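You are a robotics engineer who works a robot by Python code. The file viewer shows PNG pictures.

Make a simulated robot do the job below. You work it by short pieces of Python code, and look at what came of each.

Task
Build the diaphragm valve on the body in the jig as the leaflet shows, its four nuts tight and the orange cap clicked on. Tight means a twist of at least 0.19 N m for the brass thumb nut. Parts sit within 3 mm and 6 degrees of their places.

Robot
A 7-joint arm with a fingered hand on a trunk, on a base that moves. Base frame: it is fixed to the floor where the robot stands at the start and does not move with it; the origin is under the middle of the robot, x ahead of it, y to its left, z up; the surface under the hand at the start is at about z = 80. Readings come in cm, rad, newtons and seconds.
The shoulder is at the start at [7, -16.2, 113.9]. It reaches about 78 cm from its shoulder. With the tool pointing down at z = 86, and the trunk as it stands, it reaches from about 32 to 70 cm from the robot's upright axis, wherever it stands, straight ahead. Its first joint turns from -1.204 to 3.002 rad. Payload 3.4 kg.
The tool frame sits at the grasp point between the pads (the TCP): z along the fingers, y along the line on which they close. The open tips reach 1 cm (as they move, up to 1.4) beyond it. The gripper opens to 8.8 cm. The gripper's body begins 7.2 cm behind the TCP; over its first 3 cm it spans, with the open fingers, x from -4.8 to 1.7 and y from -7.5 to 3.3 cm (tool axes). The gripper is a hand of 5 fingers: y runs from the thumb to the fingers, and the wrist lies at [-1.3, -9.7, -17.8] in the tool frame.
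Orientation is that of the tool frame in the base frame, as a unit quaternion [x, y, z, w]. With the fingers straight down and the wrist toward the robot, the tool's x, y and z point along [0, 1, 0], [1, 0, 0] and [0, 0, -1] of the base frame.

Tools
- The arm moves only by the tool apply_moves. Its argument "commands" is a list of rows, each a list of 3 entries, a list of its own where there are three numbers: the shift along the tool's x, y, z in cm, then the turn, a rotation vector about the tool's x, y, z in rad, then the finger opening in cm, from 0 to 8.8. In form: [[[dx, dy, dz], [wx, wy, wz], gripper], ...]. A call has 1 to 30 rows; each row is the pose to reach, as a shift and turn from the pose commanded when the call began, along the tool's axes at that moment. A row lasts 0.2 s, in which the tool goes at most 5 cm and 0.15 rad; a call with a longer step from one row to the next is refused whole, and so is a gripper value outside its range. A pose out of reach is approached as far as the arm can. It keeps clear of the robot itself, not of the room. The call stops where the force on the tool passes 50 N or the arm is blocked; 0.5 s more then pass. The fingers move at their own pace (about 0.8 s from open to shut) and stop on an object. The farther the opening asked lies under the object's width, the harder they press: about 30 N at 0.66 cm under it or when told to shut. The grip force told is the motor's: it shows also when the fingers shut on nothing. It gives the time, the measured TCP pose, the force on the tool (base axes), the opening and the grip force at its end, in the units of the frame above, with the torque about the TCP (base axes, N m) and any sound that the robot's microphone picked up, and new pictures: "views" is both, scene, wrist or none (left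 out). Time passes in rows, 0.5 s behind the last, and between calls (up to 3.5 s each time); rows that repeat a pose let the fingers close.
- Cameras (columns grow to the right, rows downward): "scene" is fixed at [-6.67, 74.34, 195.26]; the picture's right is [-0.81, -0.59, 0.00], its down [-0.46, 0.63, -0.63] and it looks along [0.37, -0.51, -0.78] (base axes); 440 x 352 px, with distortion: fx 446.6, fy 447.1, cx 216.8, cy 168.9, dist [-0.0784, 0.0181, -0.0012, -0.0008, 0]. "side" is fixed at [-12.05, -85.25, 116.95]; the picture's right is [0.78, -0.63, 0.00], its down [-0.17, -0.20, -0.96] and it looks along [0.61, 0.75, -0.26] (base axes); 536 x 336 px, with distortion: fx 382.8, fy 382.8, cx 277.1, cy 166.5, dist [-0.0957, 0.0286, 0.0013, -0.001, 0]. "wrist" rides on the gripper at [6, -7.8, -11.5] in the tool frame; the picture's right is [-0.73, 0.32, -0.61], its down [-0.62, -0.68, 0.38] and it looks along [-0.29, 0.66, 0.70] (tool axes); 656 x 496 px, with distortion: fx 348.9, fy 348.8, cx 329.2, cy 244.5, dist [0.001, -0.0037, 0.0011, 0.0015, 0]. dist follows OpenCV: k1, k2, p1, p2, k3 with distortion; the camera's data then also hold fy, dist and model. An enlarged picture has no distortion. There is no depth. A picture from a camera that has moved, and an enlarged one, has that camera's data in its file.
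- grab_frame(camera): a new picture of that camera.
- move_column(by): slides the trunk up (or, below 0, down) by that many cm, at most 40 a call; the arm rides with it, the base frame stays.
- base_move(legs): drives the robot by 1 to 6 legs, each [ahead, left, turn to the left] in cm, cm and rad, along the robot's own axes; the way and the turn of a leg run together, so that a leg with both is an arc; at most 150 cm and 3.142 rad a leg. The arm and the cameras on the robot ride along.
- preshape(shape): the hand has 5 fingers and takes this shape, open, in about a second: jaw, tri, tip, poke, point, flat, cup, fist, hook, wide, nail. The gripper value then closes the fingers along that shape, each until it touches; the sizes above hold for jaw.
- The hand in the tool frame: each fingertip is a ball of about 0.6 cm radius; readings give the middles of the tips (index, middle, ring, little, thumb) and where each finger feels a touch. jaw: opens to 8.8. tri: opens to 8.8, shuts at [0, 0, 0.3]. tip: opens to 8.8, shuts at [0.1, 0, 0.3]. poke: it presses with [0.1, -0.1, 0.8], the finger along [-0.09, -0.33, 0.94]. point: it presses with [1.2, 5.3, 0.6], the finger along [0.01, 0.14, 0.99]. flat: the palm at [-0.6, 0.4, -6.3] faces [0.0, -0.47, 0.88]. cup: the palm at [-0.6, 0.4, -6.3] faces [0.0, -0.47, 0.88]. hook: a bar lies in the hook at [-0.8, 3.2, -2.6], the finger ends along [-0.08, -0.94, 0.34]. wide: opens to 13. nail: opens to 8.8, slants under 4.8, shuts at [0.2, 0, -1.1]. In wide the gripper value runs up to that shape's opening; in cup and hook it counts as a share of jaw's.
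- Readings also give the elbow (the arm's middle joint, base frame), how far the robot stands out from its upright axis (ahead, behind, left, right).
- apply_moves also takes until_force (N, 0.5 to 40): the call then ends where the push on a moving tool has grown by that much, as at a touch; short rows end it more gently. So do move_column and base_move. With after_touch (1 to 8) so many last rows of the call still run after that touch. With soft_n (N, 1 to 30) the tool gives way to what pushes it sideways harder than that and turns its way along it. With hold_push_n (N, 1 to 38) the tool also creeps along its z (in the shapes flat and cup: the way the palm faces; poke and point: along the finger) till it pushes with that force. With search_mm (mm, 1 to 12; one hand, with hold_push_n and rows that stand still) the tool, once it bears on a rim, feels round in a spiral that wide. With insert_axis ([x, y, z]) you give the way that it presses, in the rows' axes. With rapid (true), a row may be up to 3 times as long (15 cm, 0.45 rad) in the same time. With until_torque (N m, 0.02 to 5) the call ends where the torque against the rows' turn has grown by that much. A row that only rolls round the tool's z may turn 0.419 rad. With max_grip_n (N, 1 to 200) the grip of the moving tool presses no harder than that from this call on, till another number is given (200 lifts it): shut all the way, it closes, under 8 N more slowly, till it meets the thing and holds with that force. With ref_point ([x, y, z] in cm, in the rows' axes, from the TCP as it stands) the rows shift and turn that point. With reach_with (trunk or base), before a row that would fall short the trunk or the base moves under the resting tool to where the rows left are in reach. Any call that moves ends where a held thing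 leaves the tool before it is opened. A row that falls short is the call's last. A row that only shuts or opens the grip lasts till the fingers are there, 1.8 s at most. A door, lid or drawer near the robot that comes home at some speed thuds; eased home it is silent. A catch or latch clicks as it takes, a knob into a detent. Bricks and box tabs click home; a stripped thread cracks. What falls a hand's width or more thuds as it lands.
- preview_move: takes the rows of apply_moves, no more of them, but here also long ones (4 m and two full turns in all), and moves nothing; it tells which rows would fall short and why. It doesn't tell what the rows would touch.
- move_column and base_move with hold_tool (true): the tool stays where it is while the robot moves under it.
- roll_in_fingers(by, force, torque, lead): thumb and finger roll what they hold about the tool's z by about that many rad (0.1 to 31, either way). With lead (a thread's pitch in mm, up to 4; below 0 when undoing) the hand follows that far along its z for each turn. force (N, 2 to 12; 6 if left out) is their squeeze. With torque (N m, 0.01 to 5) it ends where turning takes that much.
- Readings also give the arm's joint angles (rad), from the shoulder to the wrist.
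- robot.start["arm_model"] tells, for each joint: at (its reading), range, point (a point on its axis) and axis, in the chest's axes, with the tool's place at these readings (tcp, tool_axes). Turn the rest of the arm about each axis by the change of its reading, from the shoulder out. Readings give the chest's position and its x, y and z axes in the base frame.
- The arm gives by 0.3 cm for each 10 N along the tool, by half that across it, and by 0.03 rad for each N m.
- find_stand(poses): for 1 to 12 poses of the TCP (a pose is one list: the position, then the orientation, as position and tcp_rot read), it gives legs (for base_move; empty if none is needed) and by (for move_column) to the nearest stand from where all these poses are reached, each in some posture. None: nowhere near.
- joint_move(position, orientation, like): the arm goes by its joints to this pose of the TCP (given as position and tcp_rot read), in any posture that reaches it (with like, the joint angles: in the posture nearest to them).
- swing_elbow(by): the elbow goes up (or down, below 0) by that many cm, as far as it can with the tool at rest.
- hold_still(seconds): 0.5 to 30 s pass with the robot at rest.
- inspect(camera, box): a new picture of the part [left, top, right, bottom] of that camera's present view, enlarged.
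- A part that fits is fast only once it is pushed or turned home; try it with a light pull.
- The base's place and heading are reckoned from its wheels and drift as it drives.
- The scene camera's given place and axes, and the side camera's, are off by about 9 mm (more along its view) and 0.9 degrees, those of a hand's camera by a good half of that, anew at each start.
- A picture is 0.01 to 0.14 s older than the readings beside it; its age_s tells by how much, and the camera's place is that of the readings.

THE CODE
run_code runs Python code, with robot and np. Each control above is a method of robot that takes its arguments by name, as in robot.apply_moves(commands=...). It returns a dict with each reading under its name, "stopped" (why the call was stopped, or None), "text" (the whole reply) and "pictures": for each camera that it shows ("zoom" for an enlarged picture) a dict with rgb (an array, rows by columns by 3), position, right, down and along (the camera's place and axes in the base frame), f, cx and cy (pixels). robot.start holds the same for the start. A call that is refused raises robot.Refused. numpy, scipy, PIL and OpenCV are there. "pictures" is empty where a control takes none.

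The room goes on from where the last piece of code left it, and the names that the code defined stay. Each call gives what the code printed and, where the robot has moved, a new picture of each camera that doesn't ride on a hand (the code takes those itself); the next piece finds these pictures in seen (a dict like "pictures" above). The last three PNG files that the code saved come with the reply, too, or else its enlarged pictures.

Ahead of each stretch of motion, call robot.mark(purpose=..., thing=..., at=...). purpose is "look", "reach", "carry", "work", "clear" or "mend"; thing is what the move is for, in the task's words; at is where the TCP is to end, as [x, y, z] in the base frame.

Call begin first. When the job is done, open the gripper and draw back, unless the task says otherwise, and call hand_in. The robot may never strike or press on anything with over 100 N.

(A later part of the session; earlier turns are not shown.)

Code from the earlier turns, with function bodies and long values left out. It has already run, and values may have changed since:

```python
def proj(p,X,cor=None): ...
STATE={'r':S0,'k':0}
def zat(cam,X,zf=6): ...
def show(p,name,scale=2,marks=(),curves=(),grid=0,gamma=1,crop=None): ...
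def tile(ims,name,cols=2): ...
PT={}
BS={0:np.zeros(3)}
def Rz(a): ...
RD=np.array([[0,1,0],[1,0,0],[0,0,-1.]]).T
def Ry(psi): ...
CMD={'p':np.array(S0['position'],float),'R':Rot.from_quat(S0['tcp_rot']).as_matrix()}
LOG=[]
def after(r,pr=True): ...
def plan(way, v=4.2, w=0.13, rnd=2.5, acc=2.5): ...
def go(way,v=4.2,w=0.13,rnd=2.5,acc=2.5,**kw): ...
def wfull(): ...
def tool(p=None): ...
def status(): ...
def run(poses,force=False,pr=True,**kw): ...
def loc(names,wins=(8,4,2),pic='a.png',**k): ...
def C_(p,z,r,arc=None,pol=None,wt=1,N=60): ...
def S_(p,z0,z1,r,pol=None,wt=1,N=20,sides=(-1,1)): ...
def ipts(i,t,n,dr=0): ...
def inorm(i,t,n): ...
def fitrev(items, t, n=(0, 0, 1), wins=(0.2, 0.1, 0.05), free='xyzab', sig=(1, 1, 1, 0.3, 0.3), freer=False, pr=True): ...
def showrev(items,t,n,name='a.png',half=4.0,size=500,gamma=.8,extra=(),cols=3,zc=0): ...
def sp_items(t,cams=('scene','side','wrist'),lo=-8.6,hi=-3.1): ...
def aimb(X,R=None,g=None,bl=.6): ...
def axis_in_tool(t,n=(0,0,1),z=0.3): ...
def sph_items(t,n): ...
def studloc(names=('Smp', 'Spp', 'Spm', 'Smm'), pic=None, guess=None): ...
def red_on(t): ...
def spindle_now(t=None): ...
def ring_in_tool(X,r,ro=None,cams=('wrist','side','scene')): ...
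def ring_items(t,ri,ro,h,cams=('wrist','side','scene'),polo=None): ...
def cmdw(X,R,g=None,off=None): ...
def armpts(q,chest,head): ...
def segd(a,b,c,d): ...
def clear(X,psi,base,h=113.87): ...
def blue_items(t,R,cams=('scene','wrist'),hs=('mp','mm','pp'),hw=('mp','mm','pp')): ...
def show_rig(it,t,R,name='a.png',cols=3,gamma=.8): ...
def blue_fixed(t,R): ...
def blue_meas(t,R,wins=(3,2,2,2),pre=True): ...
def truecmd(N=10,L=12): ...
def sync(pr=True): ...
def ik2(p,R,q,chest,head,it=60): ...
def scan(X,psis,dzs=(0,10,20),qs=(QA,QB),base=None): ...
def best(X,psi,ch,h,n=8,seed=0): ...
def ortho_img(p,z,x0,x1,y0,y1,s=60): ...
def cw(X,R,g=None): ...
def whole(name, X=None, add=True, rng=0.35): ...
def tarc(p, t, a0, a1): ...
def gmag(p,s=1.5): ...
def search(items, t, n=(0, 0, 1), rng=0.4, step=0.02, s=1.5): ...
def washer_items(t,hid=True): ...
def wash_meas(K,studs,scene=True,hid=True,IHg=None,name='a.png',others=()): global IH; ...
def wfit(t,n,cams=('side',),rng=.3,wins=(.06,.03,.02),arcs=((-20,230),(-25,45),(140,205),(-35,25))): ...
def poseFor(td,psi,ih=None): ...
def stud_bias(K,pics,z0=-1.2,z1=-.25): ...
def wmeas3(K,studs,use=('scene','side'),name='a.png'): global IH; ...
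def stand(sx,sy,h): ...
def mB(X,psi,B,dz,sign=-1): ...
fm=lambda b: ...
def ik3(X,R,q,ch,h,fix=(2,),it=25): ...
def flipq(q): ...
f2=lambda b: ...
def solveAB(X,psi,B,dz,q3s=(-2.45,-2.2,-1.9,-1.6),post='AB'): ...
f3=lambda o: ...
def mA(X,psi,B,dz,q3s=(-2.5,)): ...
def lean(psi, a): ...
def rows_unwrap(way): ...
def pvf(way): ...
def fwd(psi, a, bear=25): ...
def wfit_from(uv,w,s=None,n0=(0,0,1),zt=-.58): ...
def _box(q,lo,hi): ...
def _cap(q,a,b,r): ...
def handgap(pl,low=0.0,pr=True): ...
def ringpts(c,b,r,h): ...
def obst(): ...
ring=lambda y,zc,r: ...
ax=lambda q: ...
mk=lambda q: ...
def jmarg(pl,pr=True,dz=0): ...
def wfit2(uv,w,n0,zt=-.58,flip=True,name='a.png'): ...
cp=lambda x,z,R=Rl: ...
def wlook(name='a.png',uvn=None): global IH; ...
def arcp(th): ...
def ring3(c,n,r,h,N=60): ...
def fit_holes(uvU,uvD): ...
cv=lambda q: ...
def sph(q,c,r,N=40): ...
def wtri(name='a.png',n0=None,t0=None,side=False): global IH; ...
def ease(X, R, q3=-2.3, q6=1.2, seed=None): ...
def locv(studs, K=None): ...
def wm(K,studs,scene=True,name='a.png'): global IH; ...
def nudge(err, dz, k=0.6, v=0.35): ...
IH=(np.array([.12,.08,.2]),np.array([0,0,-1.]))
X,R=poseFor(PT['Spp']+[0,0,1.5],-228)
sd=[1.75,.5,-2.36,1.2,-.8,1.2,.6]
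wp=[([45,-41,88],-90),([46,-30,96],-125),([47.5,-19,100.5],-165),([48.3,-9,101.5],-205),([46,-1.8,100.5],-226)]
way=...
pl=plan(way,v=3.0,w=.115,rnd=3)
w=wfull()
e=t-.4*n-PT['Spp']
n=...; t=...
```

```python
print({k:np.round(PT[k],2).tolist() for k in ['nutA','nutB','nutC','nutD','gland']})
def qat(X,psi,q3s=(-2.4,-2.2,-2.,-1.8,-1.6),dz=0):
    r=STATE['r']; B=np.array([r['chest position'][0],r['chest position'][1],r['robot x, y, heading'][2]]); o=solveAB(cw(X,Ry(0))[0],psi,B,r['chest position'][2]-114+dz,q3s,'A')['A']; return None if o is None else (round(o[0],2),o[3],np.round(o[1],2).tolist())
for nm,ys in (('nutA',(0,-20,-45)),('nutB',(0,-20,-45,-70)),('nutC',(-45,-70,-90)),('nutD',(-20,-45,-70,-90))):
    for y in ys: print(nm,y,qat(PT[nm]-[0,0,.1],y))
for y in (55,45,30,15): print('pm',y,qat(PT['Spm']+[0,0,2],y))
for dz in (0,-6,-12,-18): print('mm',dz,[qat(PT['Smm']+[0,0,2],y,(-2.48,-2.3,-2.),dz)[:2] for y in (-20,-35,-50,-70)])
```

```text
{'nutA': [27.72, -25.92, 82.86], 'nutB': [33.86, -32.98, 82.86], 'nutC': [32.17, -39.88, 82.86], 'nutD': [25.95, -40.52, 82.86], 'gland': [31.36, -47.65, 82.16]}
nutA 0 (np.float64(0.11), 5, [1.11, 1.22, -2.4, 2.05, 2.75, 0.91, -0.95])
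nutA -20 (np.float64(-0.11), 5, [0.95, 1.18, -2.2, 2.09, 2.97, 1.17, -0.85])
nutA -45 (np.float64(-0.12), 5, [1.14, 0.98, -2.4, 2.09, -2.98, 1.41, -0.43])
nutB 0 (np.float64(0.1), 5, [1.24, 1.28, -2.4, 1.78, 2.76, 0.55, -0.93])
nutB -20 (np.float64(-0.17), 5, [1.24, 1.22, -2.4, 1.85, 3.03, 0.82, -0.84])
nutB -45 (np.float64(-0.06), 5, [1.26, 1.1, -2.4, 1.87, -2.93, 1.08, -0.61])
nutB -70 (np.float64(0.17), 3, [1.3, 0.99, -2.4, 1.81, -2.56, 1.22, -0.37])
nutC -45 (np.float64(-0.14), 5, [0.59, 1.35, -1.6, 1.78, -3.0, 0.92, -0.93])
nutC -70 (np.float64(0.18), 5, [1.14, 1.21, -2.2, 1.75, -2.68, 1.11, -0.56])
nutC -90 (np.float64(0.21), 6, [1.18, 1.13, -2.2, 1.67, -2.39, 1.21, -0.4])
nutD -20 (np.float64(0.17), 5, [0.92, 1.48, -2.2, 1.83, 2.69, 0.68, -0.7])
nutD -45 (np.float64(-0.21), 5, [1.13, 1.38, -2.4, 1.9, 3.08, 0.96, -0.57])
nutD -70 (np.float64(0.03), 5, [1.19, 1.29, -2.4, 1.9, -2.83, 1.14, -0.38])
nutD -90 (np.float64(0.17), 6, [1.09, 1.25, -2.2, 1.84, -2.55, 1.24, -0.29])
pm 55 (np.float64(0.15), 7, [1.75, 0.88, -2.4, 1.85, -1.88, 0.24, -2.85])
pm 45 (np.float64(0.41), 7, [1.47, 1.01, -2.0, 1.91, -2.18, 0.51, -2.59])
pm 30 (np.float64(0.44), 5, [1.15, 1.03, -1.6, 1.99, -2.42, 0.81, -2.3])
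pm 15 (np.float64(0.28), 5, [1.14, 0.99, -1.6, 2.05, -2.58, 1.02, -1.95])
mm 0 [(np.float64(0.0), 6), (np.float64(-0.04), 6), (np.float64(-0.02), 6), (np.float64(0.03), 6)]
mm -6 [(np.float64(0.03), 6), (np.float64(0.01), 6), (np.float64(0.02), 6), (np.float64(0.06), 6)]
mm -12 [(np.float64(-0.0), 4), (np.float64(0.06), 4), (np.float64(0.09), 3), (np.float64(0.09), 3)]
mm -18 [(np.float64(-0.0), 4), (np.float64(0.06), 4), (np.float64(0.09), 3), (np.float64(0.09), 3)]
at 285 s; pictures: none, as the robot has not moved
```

```python
def qn(X,R,dz=0,q3s=(-2.45,-2.25,-2.,-1.7,-1.4,-1.1)):
    r=STATE['r']; ch=np.array(r['chest position'])+[0,0,dz]; h=r['robot x, y, heading'][2]; p_,R_,_=cw(X,Ry(R) if np.isscalar(R) else R); ps=np.arctan2(R_[1,1],R_[0,1]); bm=None
    for q3 in q3s:
        q,e,m,el=ik3(p_,R_,np.array([1.3,1.,q3,1.8,-2.3,1.,-1.4-.8*ps]),ch,h,it=30)
        if e<.05 and q[5]>0 and q[3]>0:
            if q[4]>0: m[4]=-(np.pi-q[4])-.28
            if bm is None or m.min()>bm[0]: bm=(m.min(),q,el,int(m.argmin())+1)
    return bm
ys=(-110,-90,-70,-50,-30,-10,10,30,50)
print(' '*10+''.join('%8d'%y for y in ys))
PT['cap']=np.array([25.3,-19.9,81.5])
for dz in (0,-8,-15):
    for nm in ('nutA','nutB','nutC','nutD','gland','cap'): print('%3d %-6s'%(dz,nm),' '.join(f2(qn(PT[nm]-[0,0,.1],y,dz)) for y in ys))
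```

```text
-110     -90     -70     -50     -30     -10      10      30      50
  0 nutA    0.11/6  0.02/6 -0.03/6 -0.02/5 -0.31/5 -0.48/5 -0.55/5 -0.49/5  0.37/7
  0 nutB    0.12/3  0.12/3  0.15/6  0.02/5 -0.21/5 -0.30/5 -0.29/5  0.36/7  1.06/4
  0 nutC    0.19/6  0.22/6  0.20/5 -0.08/5 -0.26/5 -0.46/5 -1.02/5    --    0.86/6
  0 nutD    0.16/6  0.18/6  0.04/5 -0.25/5 -0.51/5 -0.86/5 -1.53/5 -2.40/5    --  
  0 gland   0.32/3  0.37/6  0.18/5 -0.07/5 -0.34/5 -1.02/5 -2.22/5    --    0.48/6
  0 cap     0.11/6 -0.02/6 -0.12/6 -0.17/6 -0.25/5 -0.52/5 -0.58/5 -0.50/5  0.04/5
 -8 nutA   -0.04/6 -0.13/6 -0.18/6 -0.14/6 -0.22/5 -0.33/5 -0.39/5 -0.23/5  0.11/7
 -8 nutB    0.02/6  0.01/6  0.05/6  0.12/3 -0.05/5 -0.12/5 -0.06/5 -0.10/7  0.81/4
 -8 nutC    0.05/6  0.08/6  0.14/6  0.06/5 -0.08/5 -0.06/5  0.32/3  0.85/4  0.86/6
 -8 nutD   -0.02/6  0.01/6  0.12/5 -0.10/5 -0.22/5 -0.14/5  0.09/7  0.32/3  0.87/2
 -8 gland   0.12/6  0.21/6  0.26/5  0.09/5  0.01/5  0.12/3  0.12/3  0.90/6  0.58/6
 -8 cap    -0.00/6 -0.13/6 -0.25/6 -0.31/6 -0.23/6 -0.42/5 -0.44/5 -0.35/5  0.10/5
-15 nutA   -0.17/6 -0.24/6 -0.29/6 -0.24/6 -0.06/4 -0.10/5  0.05/4  0.16/4  0.28/4
-15 nutB   -0.15/6 -0.15/6 -0.10/6  0.04/6  0.15/5  0.21/5  0.38/4  0.08/7  0.66/4
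-15 nutC   -0.17/6 -0.13/6 -0.02/6  0.23/5  0.23/5  0.36/5  0.44/7  0.70/4  0.82/6
-15 nutD   -0.28/6 -0.14/6  0.10/6  0.12/5  0.18/5  0.32/3  0.39/5  0.59/4  0.69/2
-15 gland  -0.09/6  0.02/6  0.29/6  0.30/5  0.35/5  0.62/5  0.74/2  0.81/2  0.56/6
-15 cap    -0.07/6 -0.19/6 -0.32/6 -0.40/6 -0.31/6 -0.25/5 -0.27/5 -0.07/5  0.10/4
at 285 s; pictures: none, as the robot has not moved
```

```python
robot.mark(purpose='clear',thing='fourth washer on its stud',at=[45.5,-1.6,100])
p0=CMD['p'].copy(); run([(p0,CMD['R'],3.0)],max_grip_n=8)
pl=plan([cw([44.1,-1.8,97],Ry(-228),3.0),cw([46,-1.8,100.5],Ry(-226),3.0)],v=2.5,rnd=1.5,acc=2); jmarg(pl); handgap(pl,low=1.2); run(pl)
after(robot.preshape(shape='tip')); CMD['g']=8.8
locv(('Spp','Spm','Smm')); status()
N=PT['nutA'].copy(); Rn=Ry(50); G=N-Rn@np.array([.1,-.05,0]); G[2]=84.8
wp=[([49,-9,101.5],-205),([47.5,-19,100.5],-165),([46,-26,99],-110),([45,-27,98],-70)]
way1=[cw(x,ease(np.array(x,float),Ry(y),-2.36,1.24,seed=sd if y<-150 else None),3.8) for x,y in wp]
way2=[cw([43.5,-27,96.5],Ry(-10),3.8),cw([38,-27,94],Ry(42),3.8),cw(G+[1,0,4],Rn,3.8),cw(G,Rn,3.8)]
PL=plan(way1+way2,v=4.2,w=.14,rnd=3); print(len(PL)); jmarg(PL); handgap(PL,low=1.2)
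w=wfull(); show(w,'a.png',1.5);
```

```text
t 285.9 stop None pos [43.56, -2.68, 94.06] dcmd [0.061 0.08  0.014] drot(mrad) [ 0.2 -2.1  1.2] F [0.4, -0.4, -1.4] M [-0.01, 0.03, 0.0] g 3.06 0.1
  q [1.461, 0.389, -2.103, 1.068, -0.66, 1.162, 1.276] tips [[0.72, 2.1, 0.3], [-0.7, 2.15, 0.33], [-2.08, -0.59, -4.85], [-3.12, -0.72, -5.18], [-0.07, -2.18, 0.28]] {'mean force': [-0.37, 0.13, 0.08], "joints allow a turn about the tool's z of": [1.047, -0.349]}
jm 0.29/6 0.32/6 0.25/6 0.22/6 q [ 1.69  0.34 -2.34  1.08 -0.36  1.19  1.13]
1.2fi 2.2ti 3.9ti 4.8ti | min (np.float64(0.7595004439404549), 'tips', array([43.8, -2.2, 94.6]))
t 287.4 stop None pos [45.77, -2.3, 100.32] dcmd [ 0.02   0.041 -0.18 ] drot(mrad) [0.  0.  0.5] F [0.5, -0.3, 0.4] M [0.03, -0.01, 0.0] g 3.06 0.1
  q [1.573, 0.405, -2.056, 1.077, -0.642, 1.262, 1.278] tips [[0.72, 2.1, 0.3], [-0.7, 2.15, 0.33], [-2.09, -0.61, -4.74], [-3.12, -0.72, -5.18], [-0.07, -2.18, 0.28]] {"joints allow a turn about the tool's z of": [1.047, -0.175]}
t 288.3 stop None pos [45.76, -2.29, 100.29] dcmd [ 0.01   0.051 -0.21 ] drot(mrad) [0.  0.  0.5] F [-0.6, 0.4, -0.3] M [-0.01, -0.02, 0.0] g 7.8 0.1
  q [1.573, 0.405, -2.056, 1.077, -0.644, 1.262, 1.278] tips [[0.04, 4.87, 0.16], [-0.65, -0.42, -3.68], [-2.09, -0.61, -4.74], [-3.12, -0.72, -5.18], [0.01, -4.91, 0.2]] 
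shift -0.025 -0.025 17.8
Spp X=[43.67  -2.213 94.433] r=0.200 rms=0.16 n=80 [-0.015  0.014  0.   ] 
Spm X=[ 43.687 -10.596  94.434] r=0.200 rms=0.21 n=80 [-0.001 -0.014  0.   ] 
Smm X=[ 35.304 -10.614  94.433] r=0.200 rms=0.17 n=80 [-0.03 -0.03  0.  ] 
station [-0.     0.    -0.001 -0.01   0.012 -0.056]
neck X=[39.435 -6.43  99.041] r=1.318 rms=0.36 n=68 [0.003 0.005 0.   ]
station [ 0.    -0.    -0.001 -0.012  0.008 -0.057]
true [ 46.034  -1.67  100.323] true-cmd [ 0.031  0.127 -0.177] rot [0.5 0.1 1.3] true-read [0.022 0.076 0.033]
ease [ 49.   -9.  101.5] tilt 12.7 q [ 1.76  0.46 -2.36  1.13 -0.55  1.2   0.84] 0.0
ease [ 47.5 -19.  100.5] tilt 21.2 q [ 1.82  0.67 -2.36  1.39 -1.05  1.24  0.33] 0.0
ease [ 46. -26.  99.] tilt 18.7 q [ 1.83  0.89 -2.36  1.68 -1.7   1.24 -0.34] 0.0
ease [ 45. -27.  98.] tilt 8.3 q [ 1.79  0.97 -2.36  1.87 -2.14  1.24 -0.74] 0.0
40
jm 0.20/6 0.21/6 0.21/6 0.19/6 0.18/6 0.17/6 0.17/6 0.18/6 0.18/6 0.17/6 0.17/6 0.16/6 0.21/6 0.21/6 0.21/6 0.21/6 0.21/6 0.21/6 0.17/6 0.19/6 0.21/6 0.20/5 0.10/5 0.02/5 -0.04/5 -0.08/5 -0.10/5 -0.10/5 -0.05/5 0.08/5 0.39/5 0.39/7 0.23/7 0.73/7 0.77/4 0.77/4 0.72/4 0.70/4 0.75/4 0.62/4 q [ 0.17  1.42 -1.14  1.89  1.27 -0.12 -0.37]
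4.3ti 3.0ti 2.7ti 3.9ti 4.2ti 4.2fi 4.5fi 5.6fi 7.2ti 7.8fi 8.3fi 9.0fi 9.6fi 9.9fi 10.4fi 10.6ti 10.5ti 10.3ti 10.1ti 10.1ti 10.3ti 10.2ti 10.2ti 10.1ti 10.0ti 9.9ti 9.9ti 10.0ti 10.2ti 10.5ti 10.7ti 10.6ti 10.1ti 9.2ti 8.5ti 7.3ti 6.6ti 6.2ti 6.5ti 6.8ti | min (np.float64(2.5638707256060727), 'tips', array([ 48. ,  -6.6, 101.2]))
at 293 s; pictures: scene, side, a.png
```

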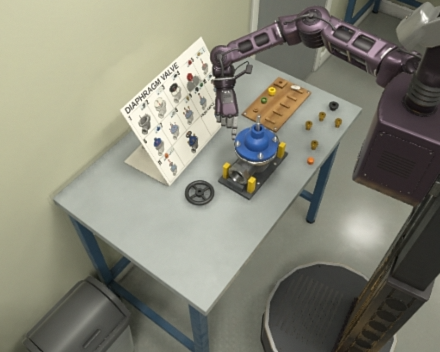

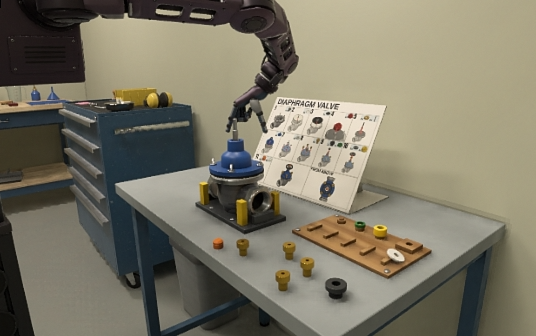

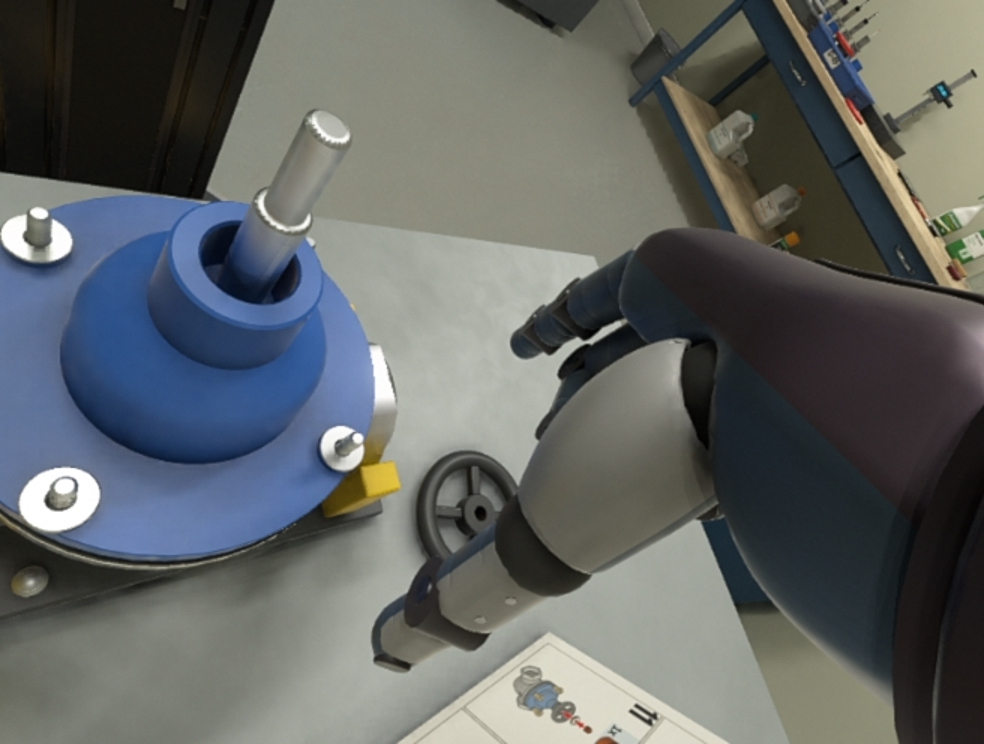

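```python
N=PT['nutB'].copy(); Rn=Ry(-80); G=N-Rn@np.array([.1,-.05,0]); G[2]=84.7
wp=[([49,-9,101.5],-205),([47,-19,100.5],-165),([42,-28,96],-115),([35,-32.5,89],-85)]
way=[cw(x,ease(np.array(x,float),Ry(y),-2.38,1.26,seed=sd if y<-150 else None),3.8) for x,y in wp]+[cw(G,Rn,3.8)]
pl=plan(way,v=4.2,w=.135,rnd=3); print(len(pl)); assert jmarg(pl+[cw(G-[0,0,2],Rn,3.8)])>.08; assert handgap(pl,low=1.2)>1.5
robot.mark(purpose='reach',thing='first brass thumb nut',at=[33.8,-33.0,82.7])
run(pl)
w=wfull(); tile([show(w,None,1.2,marks=[proj(w,PT[n]) for n in ['nutA','nutB','nutC','nutD','gland','yellow','green']]),show(zat('side',N,6),None,1.4)],'a.png',2)
```

```text
ease [ 49.   -9.  101.5] tilt 12.0 q [ 1.76  0.45 -2.38  1.11 -0.53  1.22  0.82] 0.0
ease [ 47.  -19.  100.5] tilt 19.3 q [ 1.82  0.66 -2.38  1.38 -1.02  1.26  0.32] 0.0
ease [ 42. -28.  96.] tilt 15.7 q [ 1.77  0.94 -2.38  1.73 -1.72  1.26 -0.23] 0.0
ease [ 35.  -32.5  89. ] tilt 6.4 q [ 1.52  1.1  -2.38  1.92 -2.29  1.26 -0.39] 0.0
22
jm 0.20/6 0.20/6 0.19/6 0.17/6 0.17/6 0.16/6 0.16/6 0.16/6 0.17/6 0.16/6 0.16/6 0.16/6 0.16/6 0.16/6 0.16/6 0.17/6 0.17/6 0.16/6 0.16/6 0.16/6 0.15/6 0.14/6 0.18/6 q [ 1.32  0.94 -2.42  1.76 -2.4   1.23 -0.27]
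4.3ti 3.0ti 2.6ti 3.8ti 4.1ti 4.2fi 4.3fi 5.4fi 7.1ti 8.0ti 8.5fi 9.0fi 9.3fi 9.3ti 9.5ti 9.7ti 9.1ti 9.4ti 10.3ti 11.2ti 10.4ca 8.9ca | min (np.float64(2.5224884933069984), 'tips', array([ 47.9,  -6.5, 101.1]))
t 299.4 stop None pos [33.04, -33.33, 84.54] dcmd [-0.154  0.136 -0.16 ] drot(mrad) [ 0.2 -2.   1.8] F [-0.1, -0.2, -0.8] M [0.01, -0.01, 0.0] g 3.84 0.1
  q [1.389, 0.965, -2.431, 1.841, -2.396, 1.279, -0.276] tips [[0.05, 2.49, 0.33], [-0.84, -0.31, -4.02], [-2.1, -0.58, -4.56], [-2.97, -0.67, -5.29], [0.09, -2.42, 0.22]] {"joints allow a turn about the tool's z of": [6.283, -0.524]}
at 299 s; pictures: scene, side, a.png
```

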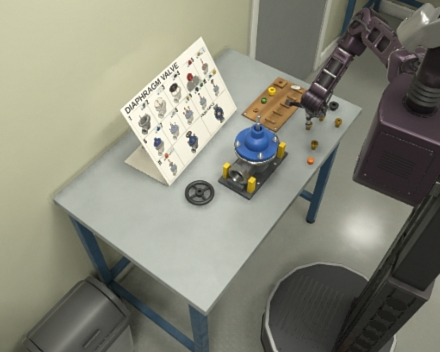

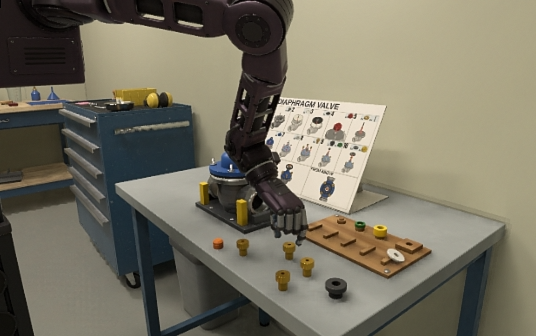

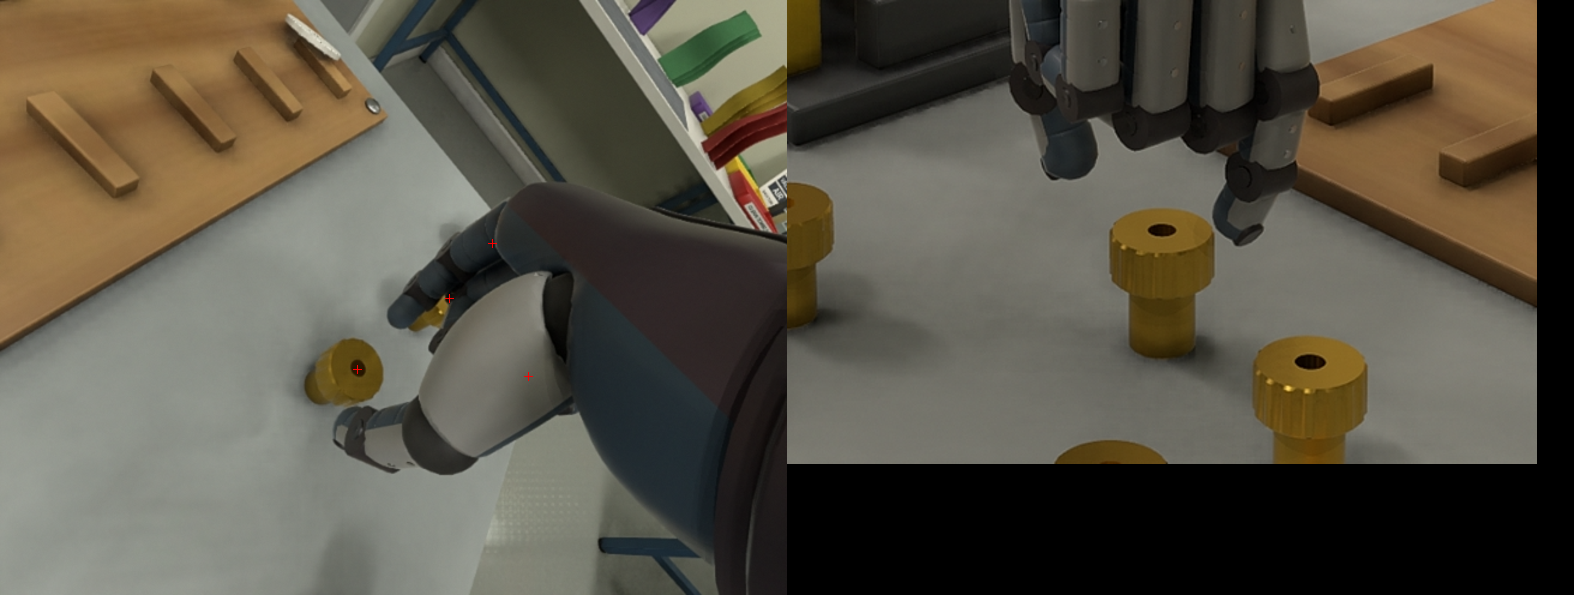

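```python
loc(['nutB'],pic=None,pol=None,wins=(12,6,3,2)); p,Rt=status(); N=PT['nutB'].copy()
w=zat('wrist',N-[0,0,1],4); s=zat('side',N-[0,0,1.5],6)
it=[C_(w,0,.335,None,None,N=50),C_(w,0,1.17,None,None,N=60),S_(w,-2.7,-1.9,.785,None,N=12),C_(w,-2.95,.77,[(-60,60)],None,N=20),S_(s,-1.1,-.15,1.24,None,N=10),S_(s,-2.7,-1.6,.785,None,N=10),C_(s,0,.335,None,None,N=20)]
t,n=fitrev(it,N,(0,0,1),wins=(.08,.05,.03),sig=(1,1,.1,.02,.02),freer=True); showrev(it,t,n,'a.png',half=2.4,size=600,zc=-1.4)
print('in tool',Rt.T@(N-p))
NG=np.array([.2,.05,-.12]); e=-(Rt@(Rt.T@(N-p)-NG)); c=nudge(e,-e[2]); r=run(plan([c],v=.6,acc=1.3),until_force=3)
loc(['nutB'],pic=None,pol=None,wins=(12,6,3,2)); p,Rt=status(); print('in tool',Rt.T@(PT['nutB']-p))
tp=np.array(STATE['r']['fingertips']); T=[p+Rt@(tp[i]+[.13,.08,.15]) for i in (0,4)]; w=zat('wrist',N-[0,0,.6],3); s=zat('side',N,6); a=zat('scene',N,6)
tile([show(w,None,1.1,curves=[sph(w,c,.6) for c in T]),show(s,None,4,crop=(180,100,360,240),curves=[sph(s,c,.6) for c in T]),show(a,None,4,crop=(140,110,300,240),curves=[sph(a,c,.6) for c in T])],'b.png',2)
```

```text
nutB X=[ 33.859 -33.049  82.864] r=0.339 rms=0.08 n=80 d [ 0.003 -0.066  0.   ]
cost 97.4 nobs 534
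scene [-9.021 -8.747 -3.64  -0.562 -0.34  -1.032] +- [0.705 1.041 1.121 0.146 0.109 0.14 ]
side [ 6.765  0.552  9.491  0.606 -0.088  1.401] +- [0.723 1.288 0.673 0.136 0.08  0.107]
wrist [1.263 1.924 1.104 0.112 0.426 0.085] +- [0.777 0.702 0.865 0.028 0.029 0.028]
base 1 [-0.058  0.285  0.004]
base 2 [-0.002  0.322  0.008]
base 3 [0.088 0.311 0.005]
base 4 [0.209 0.276 0.008]
base 5 [0.184 0.385 0.009]
base 6 [0.227 0.487 0.01 ]
station [ 0.     0.    -0.    -0.01   0.04  -0.025]
true [ 33.581 -32.919  84.459] true-cmd [-0.183  0.128 -0.241] rot [ 1.6 -3.9  1.4] true-read [-0.028 -0.006 -0.081]
rev [ 33.856 -32.987  82.858] tilt deg [-0.08 -0.21] wrc50/50:0.03 wrc56/60:0.05 wrs6/24:0.26 wrc18/20:0.04 sis20/20:0.07 sis18/20:0.05 sic20/20:0.04 ('r', array([0.339, 1.179, 0.799, 0.795, 1.248, 0.792, 0.328]))
in tool [0.253 0.113 1.595]
t 300.6 stop None pos [33.2, -33.36, 82.71] dcmd [ 0.009  0.105 -0.179] drot(mrad) [ 2.3 -3.8 -2.1] F [0.1, 0.0, 0.0] M [0.02, -0.01, -0.02] g 3.84 0.0
  q [1.316, 0.937, -2.391, 1.772, -2.407, 1.253, -0.274] tips [[0.05, 2.49, 0.33], [-0.84, -0.31, -4.02], [-2.1, -0.58, -4.56], [-2.97, -0.67, -5.29], [0.09, -2.42, 0.22]] {"joints allow a turn about the tool's z of": [5.934, -0.524]}
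nutB X=[ 33.902 -32.949  82.865] r=0.337 rms=0.14 n=80 d [0.046 0.034 0.   ]
cost 97.5 nobs 536
scene [-9.01  -8.753 -3.618 -0.561 -0.339 -1.028] +- [0.705 1.041 1.117 0.146 0.109 0.139]
side [ 6.792  0.559  9.485  0.605 -0.084  1.403] +- [0.72  1.284 0.673 0.136 0.08  0.107]
wrist [1.263 1.931 1.117 0.113 0.427 0.085] +- [0.775 0.7   0.863 0.028 0.029 0.028]
base 1 [-0.058  0.285  0.004]
base 2 [-0.002  0.321  0.008]
base 3 [0.088 0.311 0.005]
base 4 [0.209 0.275 0.008]
base 5 [0.184 0.385 0.009]
base 6 [0.226 0.486 0.01 ]
station [-0.     0.    -0.    -0.033 -0.013  0.022]
true [ 33.748 -32.954  82.658] true-cmd [-0.012  0.093 -0.23 ] rot [ 0.5 -3.2 -0.9] true-read [-0.02  -0.012 -0.052]
in tool [ 0.103  0.047 -0.205]
at 301 s; pictures: scene, side, a.png, b.png
```

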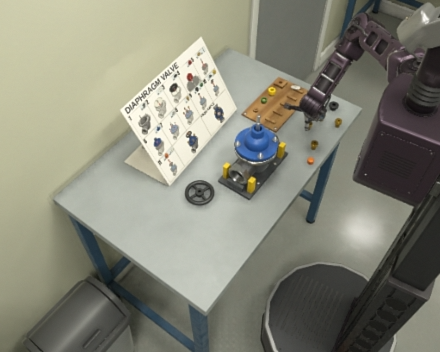

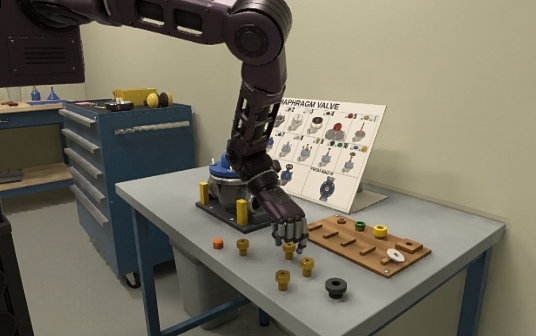

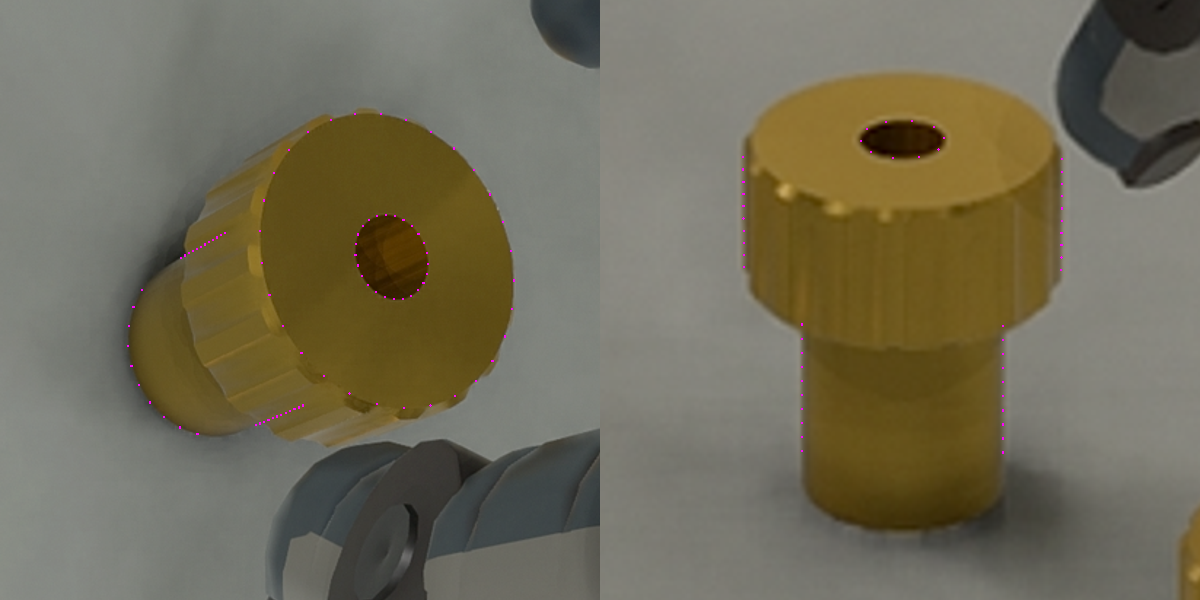

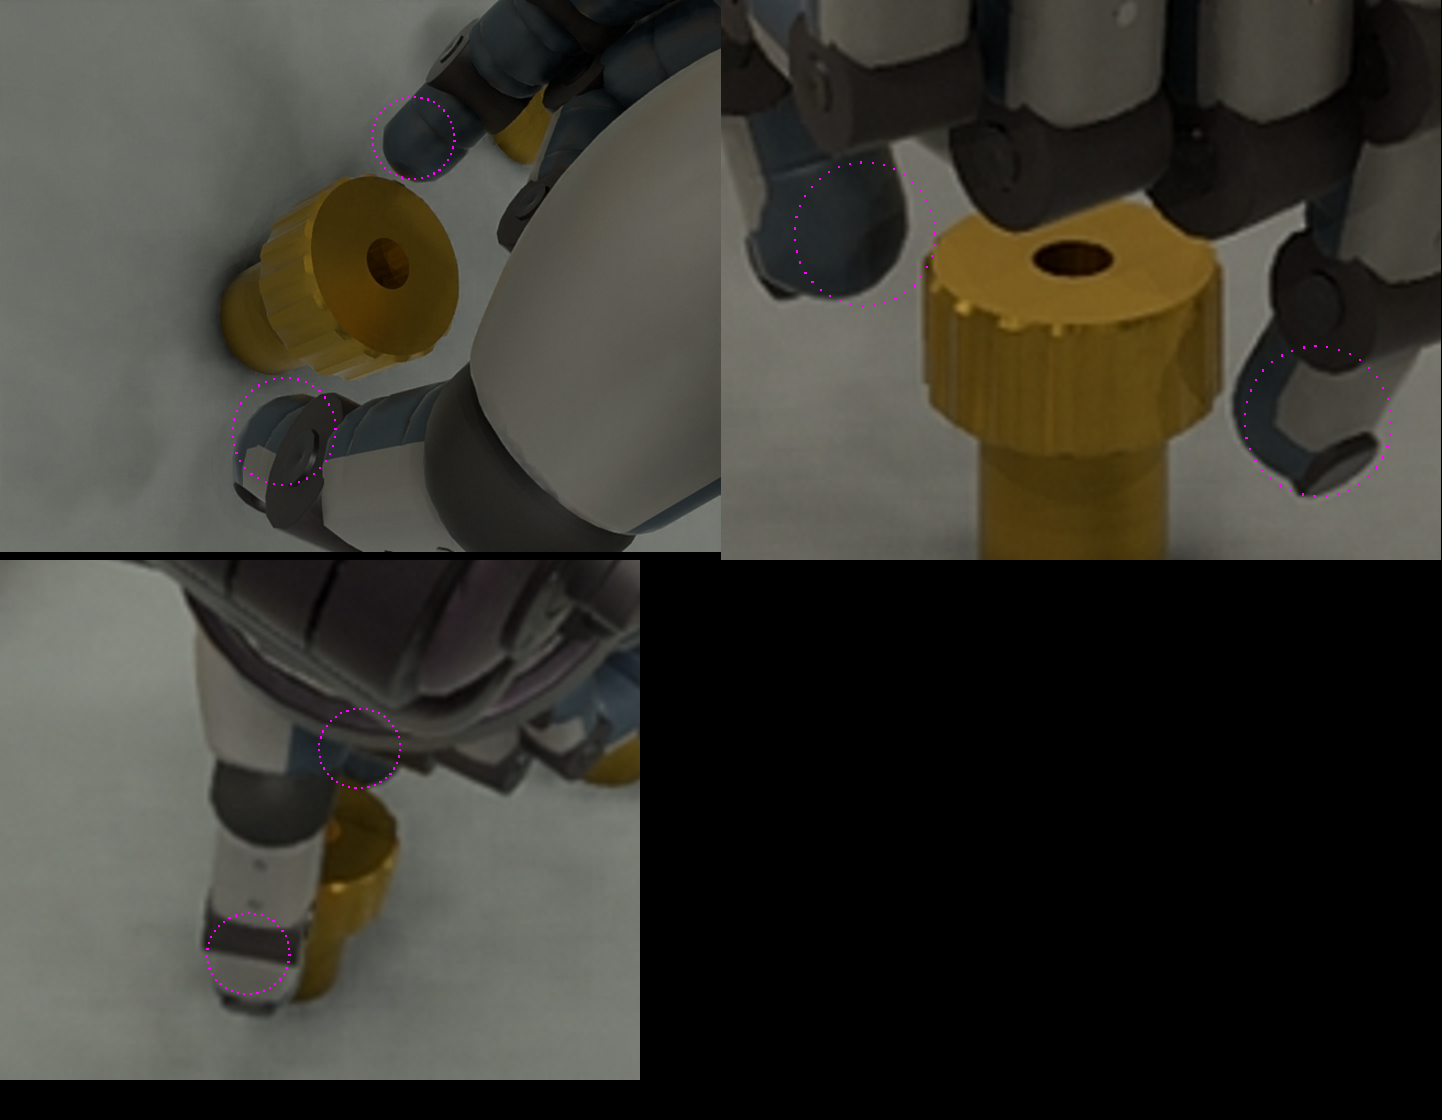

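```python
p0=CMD['p'].copy()
r=run([(p0,CMD['R'],0.),(p0,CMD['R'],0.)],max_grip_n=8)
assert r['grasp_force']>5 and r['grip_width']>1.8
robot.mark(purpose='carry',thing='first brass thumb nut',at=[35.3,-2.2,98.4])
r=run([(p0+[0,0,z],CMD['R'],0.) for z in (.4,1.1,2.0,2.6)])
def nut_items(t,n,cams=('wrist','side'),top=True):
    it=[]
    if 'wrist' in cams:
        w=zat('wrist',t-n*1.0,4); it+=[C_(w,0,.339,None,None,N=50),C_(w,0,1.179,[tarc(w,t,-50,50)],None,N=30),C_(w,-2.95,.795,[(-60,60)],None,N=20)]
    if 'side' in cams:
        s=zat('side',t-n*1.5,6); it+=[S_(s,-2.75,-1.7,.792,None,N=12),C_(s,-2.95,.78,[(-60,60)],None,N=14)]
    if 'scene' in cams:
        a=zat('scene',t-n*1.5,6); it+=[S_(a,-2.8,-2.2,.79,None,N=8),C_(a,-2.95,.78,[(-70,70)],None,N=14)]
    return it
def nutfit(cams=('wrist','side'),name='a.png',extra=(),rng=.2):
    global IH
    p,Rt=status(); t=p+Rt@IH[0]; n=Rt@IH[1]; it=nut_items(t,n,cams)
    t=search(it[:2],t,n,rng=rng); t,n=fitrev(it,t,n,wins=(.15,.08,.04,.025),sig=(1,1,.15,.2,.2)); showrev(it,t,n,name,half=2.6,size=520,zc=-1.5,extra=extra)
    IH=(Rt.T@(t-p),Rt.T@n); print('IH',IH,'bottom',t-2.95*n); return t,n
IH=(np.array([.1,0,-.2]),np.array([0,0,-1.])); t,n=nutfit()
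```

```text
t 302.2 stop None pos [33.19, -33.36, 82.72] dcmd [-0.001  0.105 -0.169] drot(mrad) [ 0.5 -6.  -0.2] F [-0.6, -0.1, 0.6] M [-0.06, -0.01, 0.0] g 2.06 3.1
  q [1.316, 0.939, -2.393, 1.773, -2.409, 1.253, -0.274] tips [[-0.02, 1.51, 0.2], [-0.65, -0.22, -4.35], [-2.06, -0.61, -5.0], [-3.0, -0.71, -5.45], [-0.04, -1.48, 0.15]] {'mean force': [-0.01, -0.18, 0.12], 'touch': [[0.15, 1.2, 0.31], None, None, None, [-0.02, -1.17, 0.12]], "joints allow a turn about the tool's z of": [5.934, -0.524]}
Traceback (most recent call last):
  File "code203", line 3, in <module>
    assert r['grasp_force']>5 and r['grip_width']>1.8
           ^^^^^^^^^^^^^^^^^^^^^^^^^^^^^^^^^^^^^^^^^^
AssertionError
at 302 s; pictures: scene, side
```

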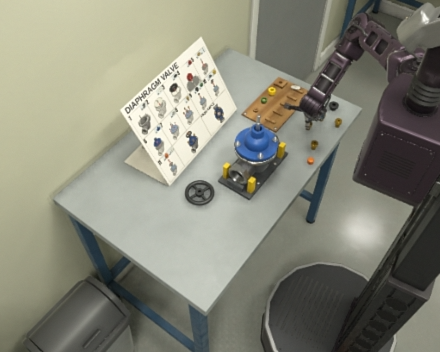

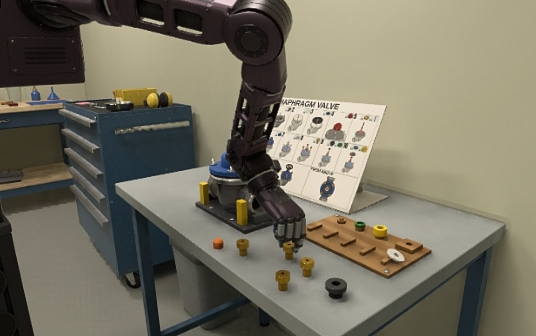

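```python
import inspect as _ins
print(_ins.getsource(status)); 
p,Rt=tool(); print(p, Rt, CMD)
a=wfull(); z1=zat('wrist',p+np.array([0,0,-1.0]),3); z2=zat('side',p+np.array([0,0,-1.0]),8)
show(z1,'a.png',1.4,gamma=.7); show(z2,'b.png',1.5,gamma=.7); show(a,'c.png',1.4,gamma=.8)
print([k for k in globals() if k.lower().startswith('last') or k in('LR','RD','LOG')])
```

```text
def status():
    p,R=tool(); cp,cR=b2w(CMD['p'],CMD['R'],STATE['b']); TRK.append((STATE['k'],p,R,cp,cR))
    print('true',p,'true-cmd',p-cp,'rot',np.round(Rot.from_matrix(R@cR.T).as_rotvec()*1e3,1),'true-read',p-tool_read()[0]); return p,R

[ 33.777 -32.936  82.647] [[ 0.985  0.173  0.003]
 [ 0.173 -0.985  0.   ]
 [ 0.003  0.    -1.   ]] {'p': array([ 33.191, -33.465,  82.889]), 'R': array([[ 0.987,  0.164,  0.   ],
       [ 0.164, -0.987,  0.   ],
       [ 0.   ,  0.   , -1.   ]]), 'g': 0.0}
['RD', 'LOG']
at 302 s; pictures: a.png, b.png, c.png
```

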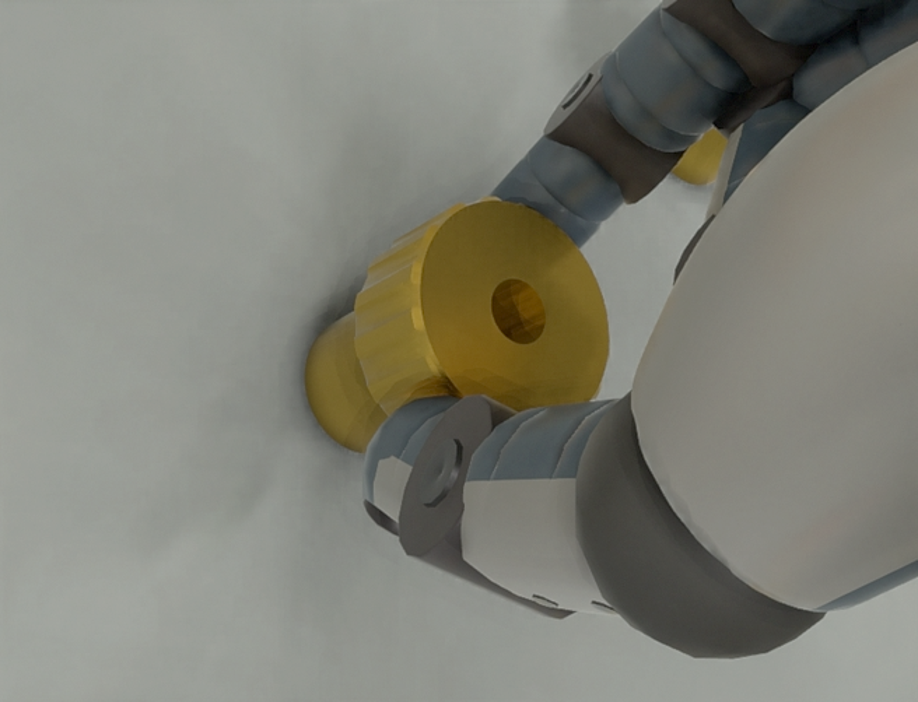

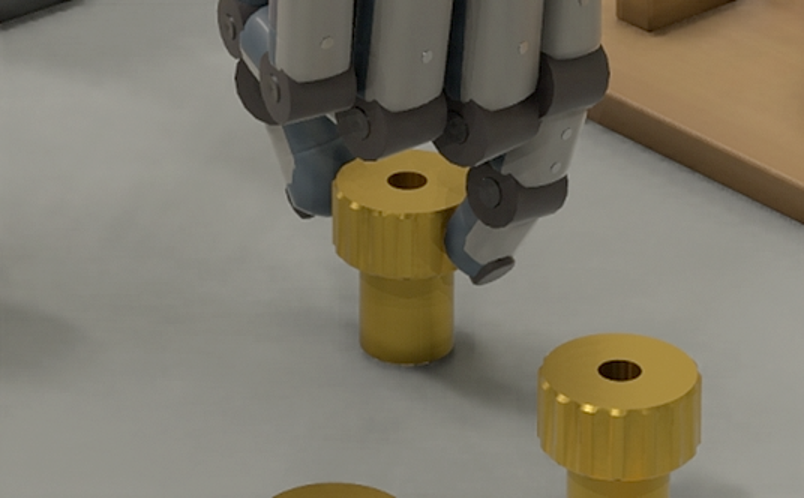

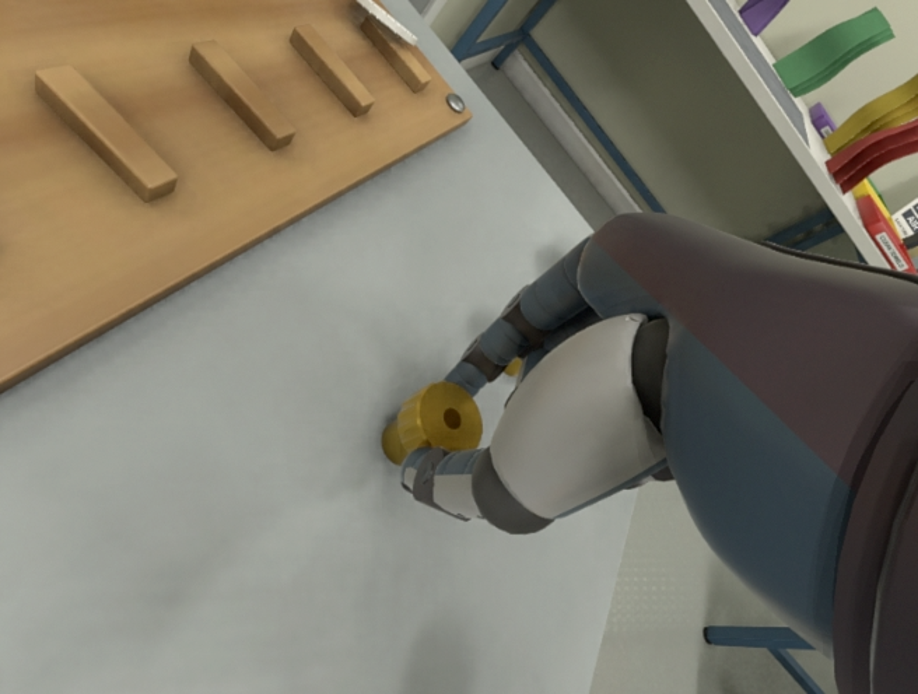

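```python
print(type(RD), (RD.get('text') if isinstance(RD,dict) else RD) if not isinstance(RD,list) else RD[-1])
print(type(LOG),len(LOG))
def nut_items(pw=None,ps=None,psc=None):
    it=[]
    if pw is not None:
        it+=[C_(pw,0,.339,N=40),C_(pw,0,1.179,N=80)]
    if ps is not None:
        it+=[C_(ps,0,.339,N=30),S_(ps,-1.9,-2.85,.795,N=14),C_(ps,-2.95,.795,arc='near',N=30)]
    return it
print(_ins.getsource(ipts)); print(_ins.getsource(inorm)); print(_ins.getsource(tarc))
```

```text
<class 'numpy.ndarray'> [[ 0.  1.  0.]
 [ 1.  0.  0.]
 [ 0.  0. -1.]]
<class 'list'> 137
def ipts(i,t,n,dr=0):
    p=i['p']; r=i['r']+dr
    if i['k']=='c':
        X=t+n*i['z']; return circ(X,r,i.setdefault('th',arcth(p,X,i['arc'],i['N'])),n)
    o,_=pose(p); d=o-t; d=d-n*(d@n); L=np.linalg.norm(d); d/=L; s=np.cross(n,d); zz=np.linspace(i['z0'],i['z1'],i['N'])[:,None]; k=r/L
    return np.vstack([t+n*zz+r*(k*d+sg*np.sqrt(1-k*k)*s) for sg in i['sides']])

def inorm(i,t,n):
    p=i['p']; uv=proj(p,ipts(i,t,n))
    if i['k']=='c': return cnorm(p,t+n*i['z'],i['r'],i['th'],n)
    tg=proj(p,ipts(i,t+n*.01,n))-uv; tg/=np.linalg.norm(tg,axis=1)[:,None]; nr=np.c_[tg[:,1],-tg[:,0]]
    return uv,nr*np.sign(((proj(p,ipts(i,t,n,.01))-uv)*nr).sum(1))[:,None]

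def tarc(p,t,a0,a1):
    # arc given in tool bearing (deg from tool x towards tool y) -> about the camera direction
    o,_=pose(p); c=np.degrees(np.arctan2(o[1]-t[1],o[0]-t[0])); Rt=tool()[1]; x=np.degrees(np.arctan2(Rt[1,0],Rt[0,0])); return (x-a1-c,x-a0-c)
at 302 s; pictures: none, as the robot has not moved
```

```python
def nutfit(t0=None,side=True,pr=True,free='xyzab',name='a.png',n0=None):
    p,Rt=tool(); pw=zat('wrist',p+Rt@np.array([0,0,.6]),3)
    t=p+Rt@IH[0] if t0 is None else np.array(t0,float); n=Rt@IH[1] if n0 is None else np.array(n0,float)
    it=[C_(pw,0,.339,N=40),C_(pw,0,1.179,N=90)]
    t=search(it,t,n,rng=.3)
    t,n=fitrev(it,t,n,wins=(.1,.05),free='xy',pr=False)
    it+=[S_(pw,-2.3,-2.9,.795,N=10,wt=.7),C_(pw,-2.95,.795,arc='near',N=40)]
    t,n=fitrev(it,t,n,wins=(.15,.08,.04),free=free,pr=pr)
    showrev(it,t,n,name,half=3,size=700,zc=-1)
    ih=(Rt.T@(t-p),Rt.T@n); print('in hand',ih[0],ih[1],'foot',t-2.95*n)
    return t,n,ih
IH=(np.array([.1,0,-.2]),np.array([0,0,-1.]))
t,n,ih=nutfit()
print(PT['nutB'])
```

```text
rev [ 33.897 -32.961  82.81 ] tilt deg [ 0.04 -0.27] wrc40/40:0.07 wrc69/90:0.05 wrs11/20:0.14 wrc30/40:0.07 
in hand [ 0.115  0.046 -0.162] [ 0.003  0.005 -1.   ] foot [ 33.895 -32.948  79.86 ]
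[ 33.857 -32.983  82.863]
at 302 s; pictures: a.png
```

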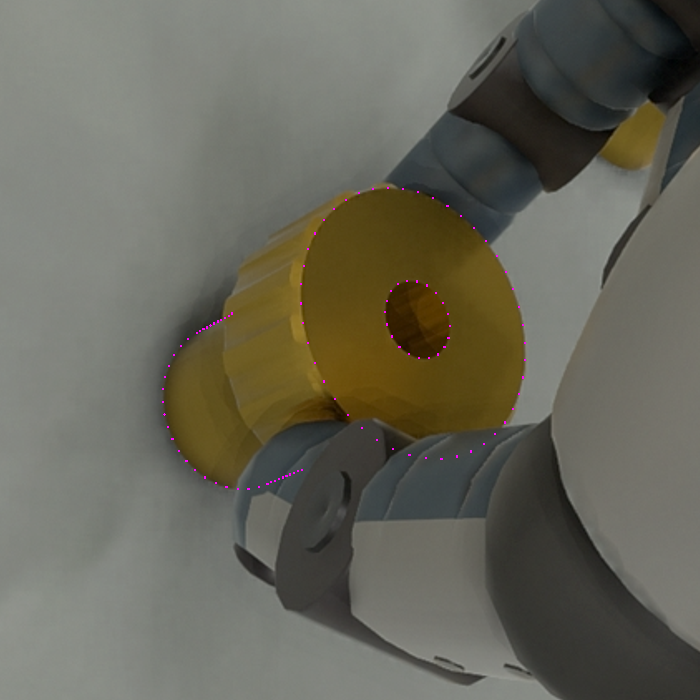

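```python
IH=ih
print(PT['Smp'])
Xh,Rh=poseFor(PT['Smp']+[0,0,2.95+.9],-127); print(Xh)
robot.mark(purpose='carry',thing='brass thumb nut',at=[float(v) for v in cw(Xh,Rh)[0]])
r=go([(CMD['p']+[0,0,3.2],CMD['R'],0.0)],v=1.0,acc=2,max_grip_n=8)
print(r['grasp_force'],r['grip_width'],r['touch'],r['wrist_force'])
status(); t,n,ih=nutfit()
```

```text
[35.329 -2.229 94.433]
[35.266 -2.124 98.12 ]
t 303.7 stop None pos [33.23, -33.31, 86.28] dcmd [0.039 0.155 0.191] drot(mrad) [ 0.5 -6.  -0.2] F [-0.1, 0.6, -1.6] M [0.03, 0.0, 0.01] g 1.96 7.9
  q [1.407, 1.011, -2.391, 1.885, -2.393, 1.326, -0.316] tips [[-0.02, 1.6, 0.31], [-0.69, -0.23, -4.86], [-2.0, -0.37, -5.56], [-3.21, -0.45, -5.85], [-0.04, -1.48, 0.15]] {'touch': [[0.1, 1.24, 0.3], None, None, None, [-0.09, -1.22, 0.24]], "joints allow a turn about the tool's z of": [6.283, -0.524]}
7.9 1.96 [[0.1, 1.24, 0.3], None, None, None, [-0.09, -1.22, 0.24]] [-0.1, 0.6, -1.6]
true [ 33.768 -32.902  86.021] true-cmd [ 0.008  0.145 -0.068] rot [ 0.7 -3.9 -2.2] true-read [-0.03  -0.01  -0.259]
rev [ 33.859 -32.957  86.132] tilt deg [ 0.95 -1.02] wrc40/40:0.04 wrc69/90:0.04 wrs11/20:0.08 wrc37/40:0.03 
in hand [ 0.081  0.07  -0.111] [ 0.017  0.02  -1.   ] foot [ 33.81  -32.905  83.183]
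at 304 s; pictures: scene, side, a.png
```

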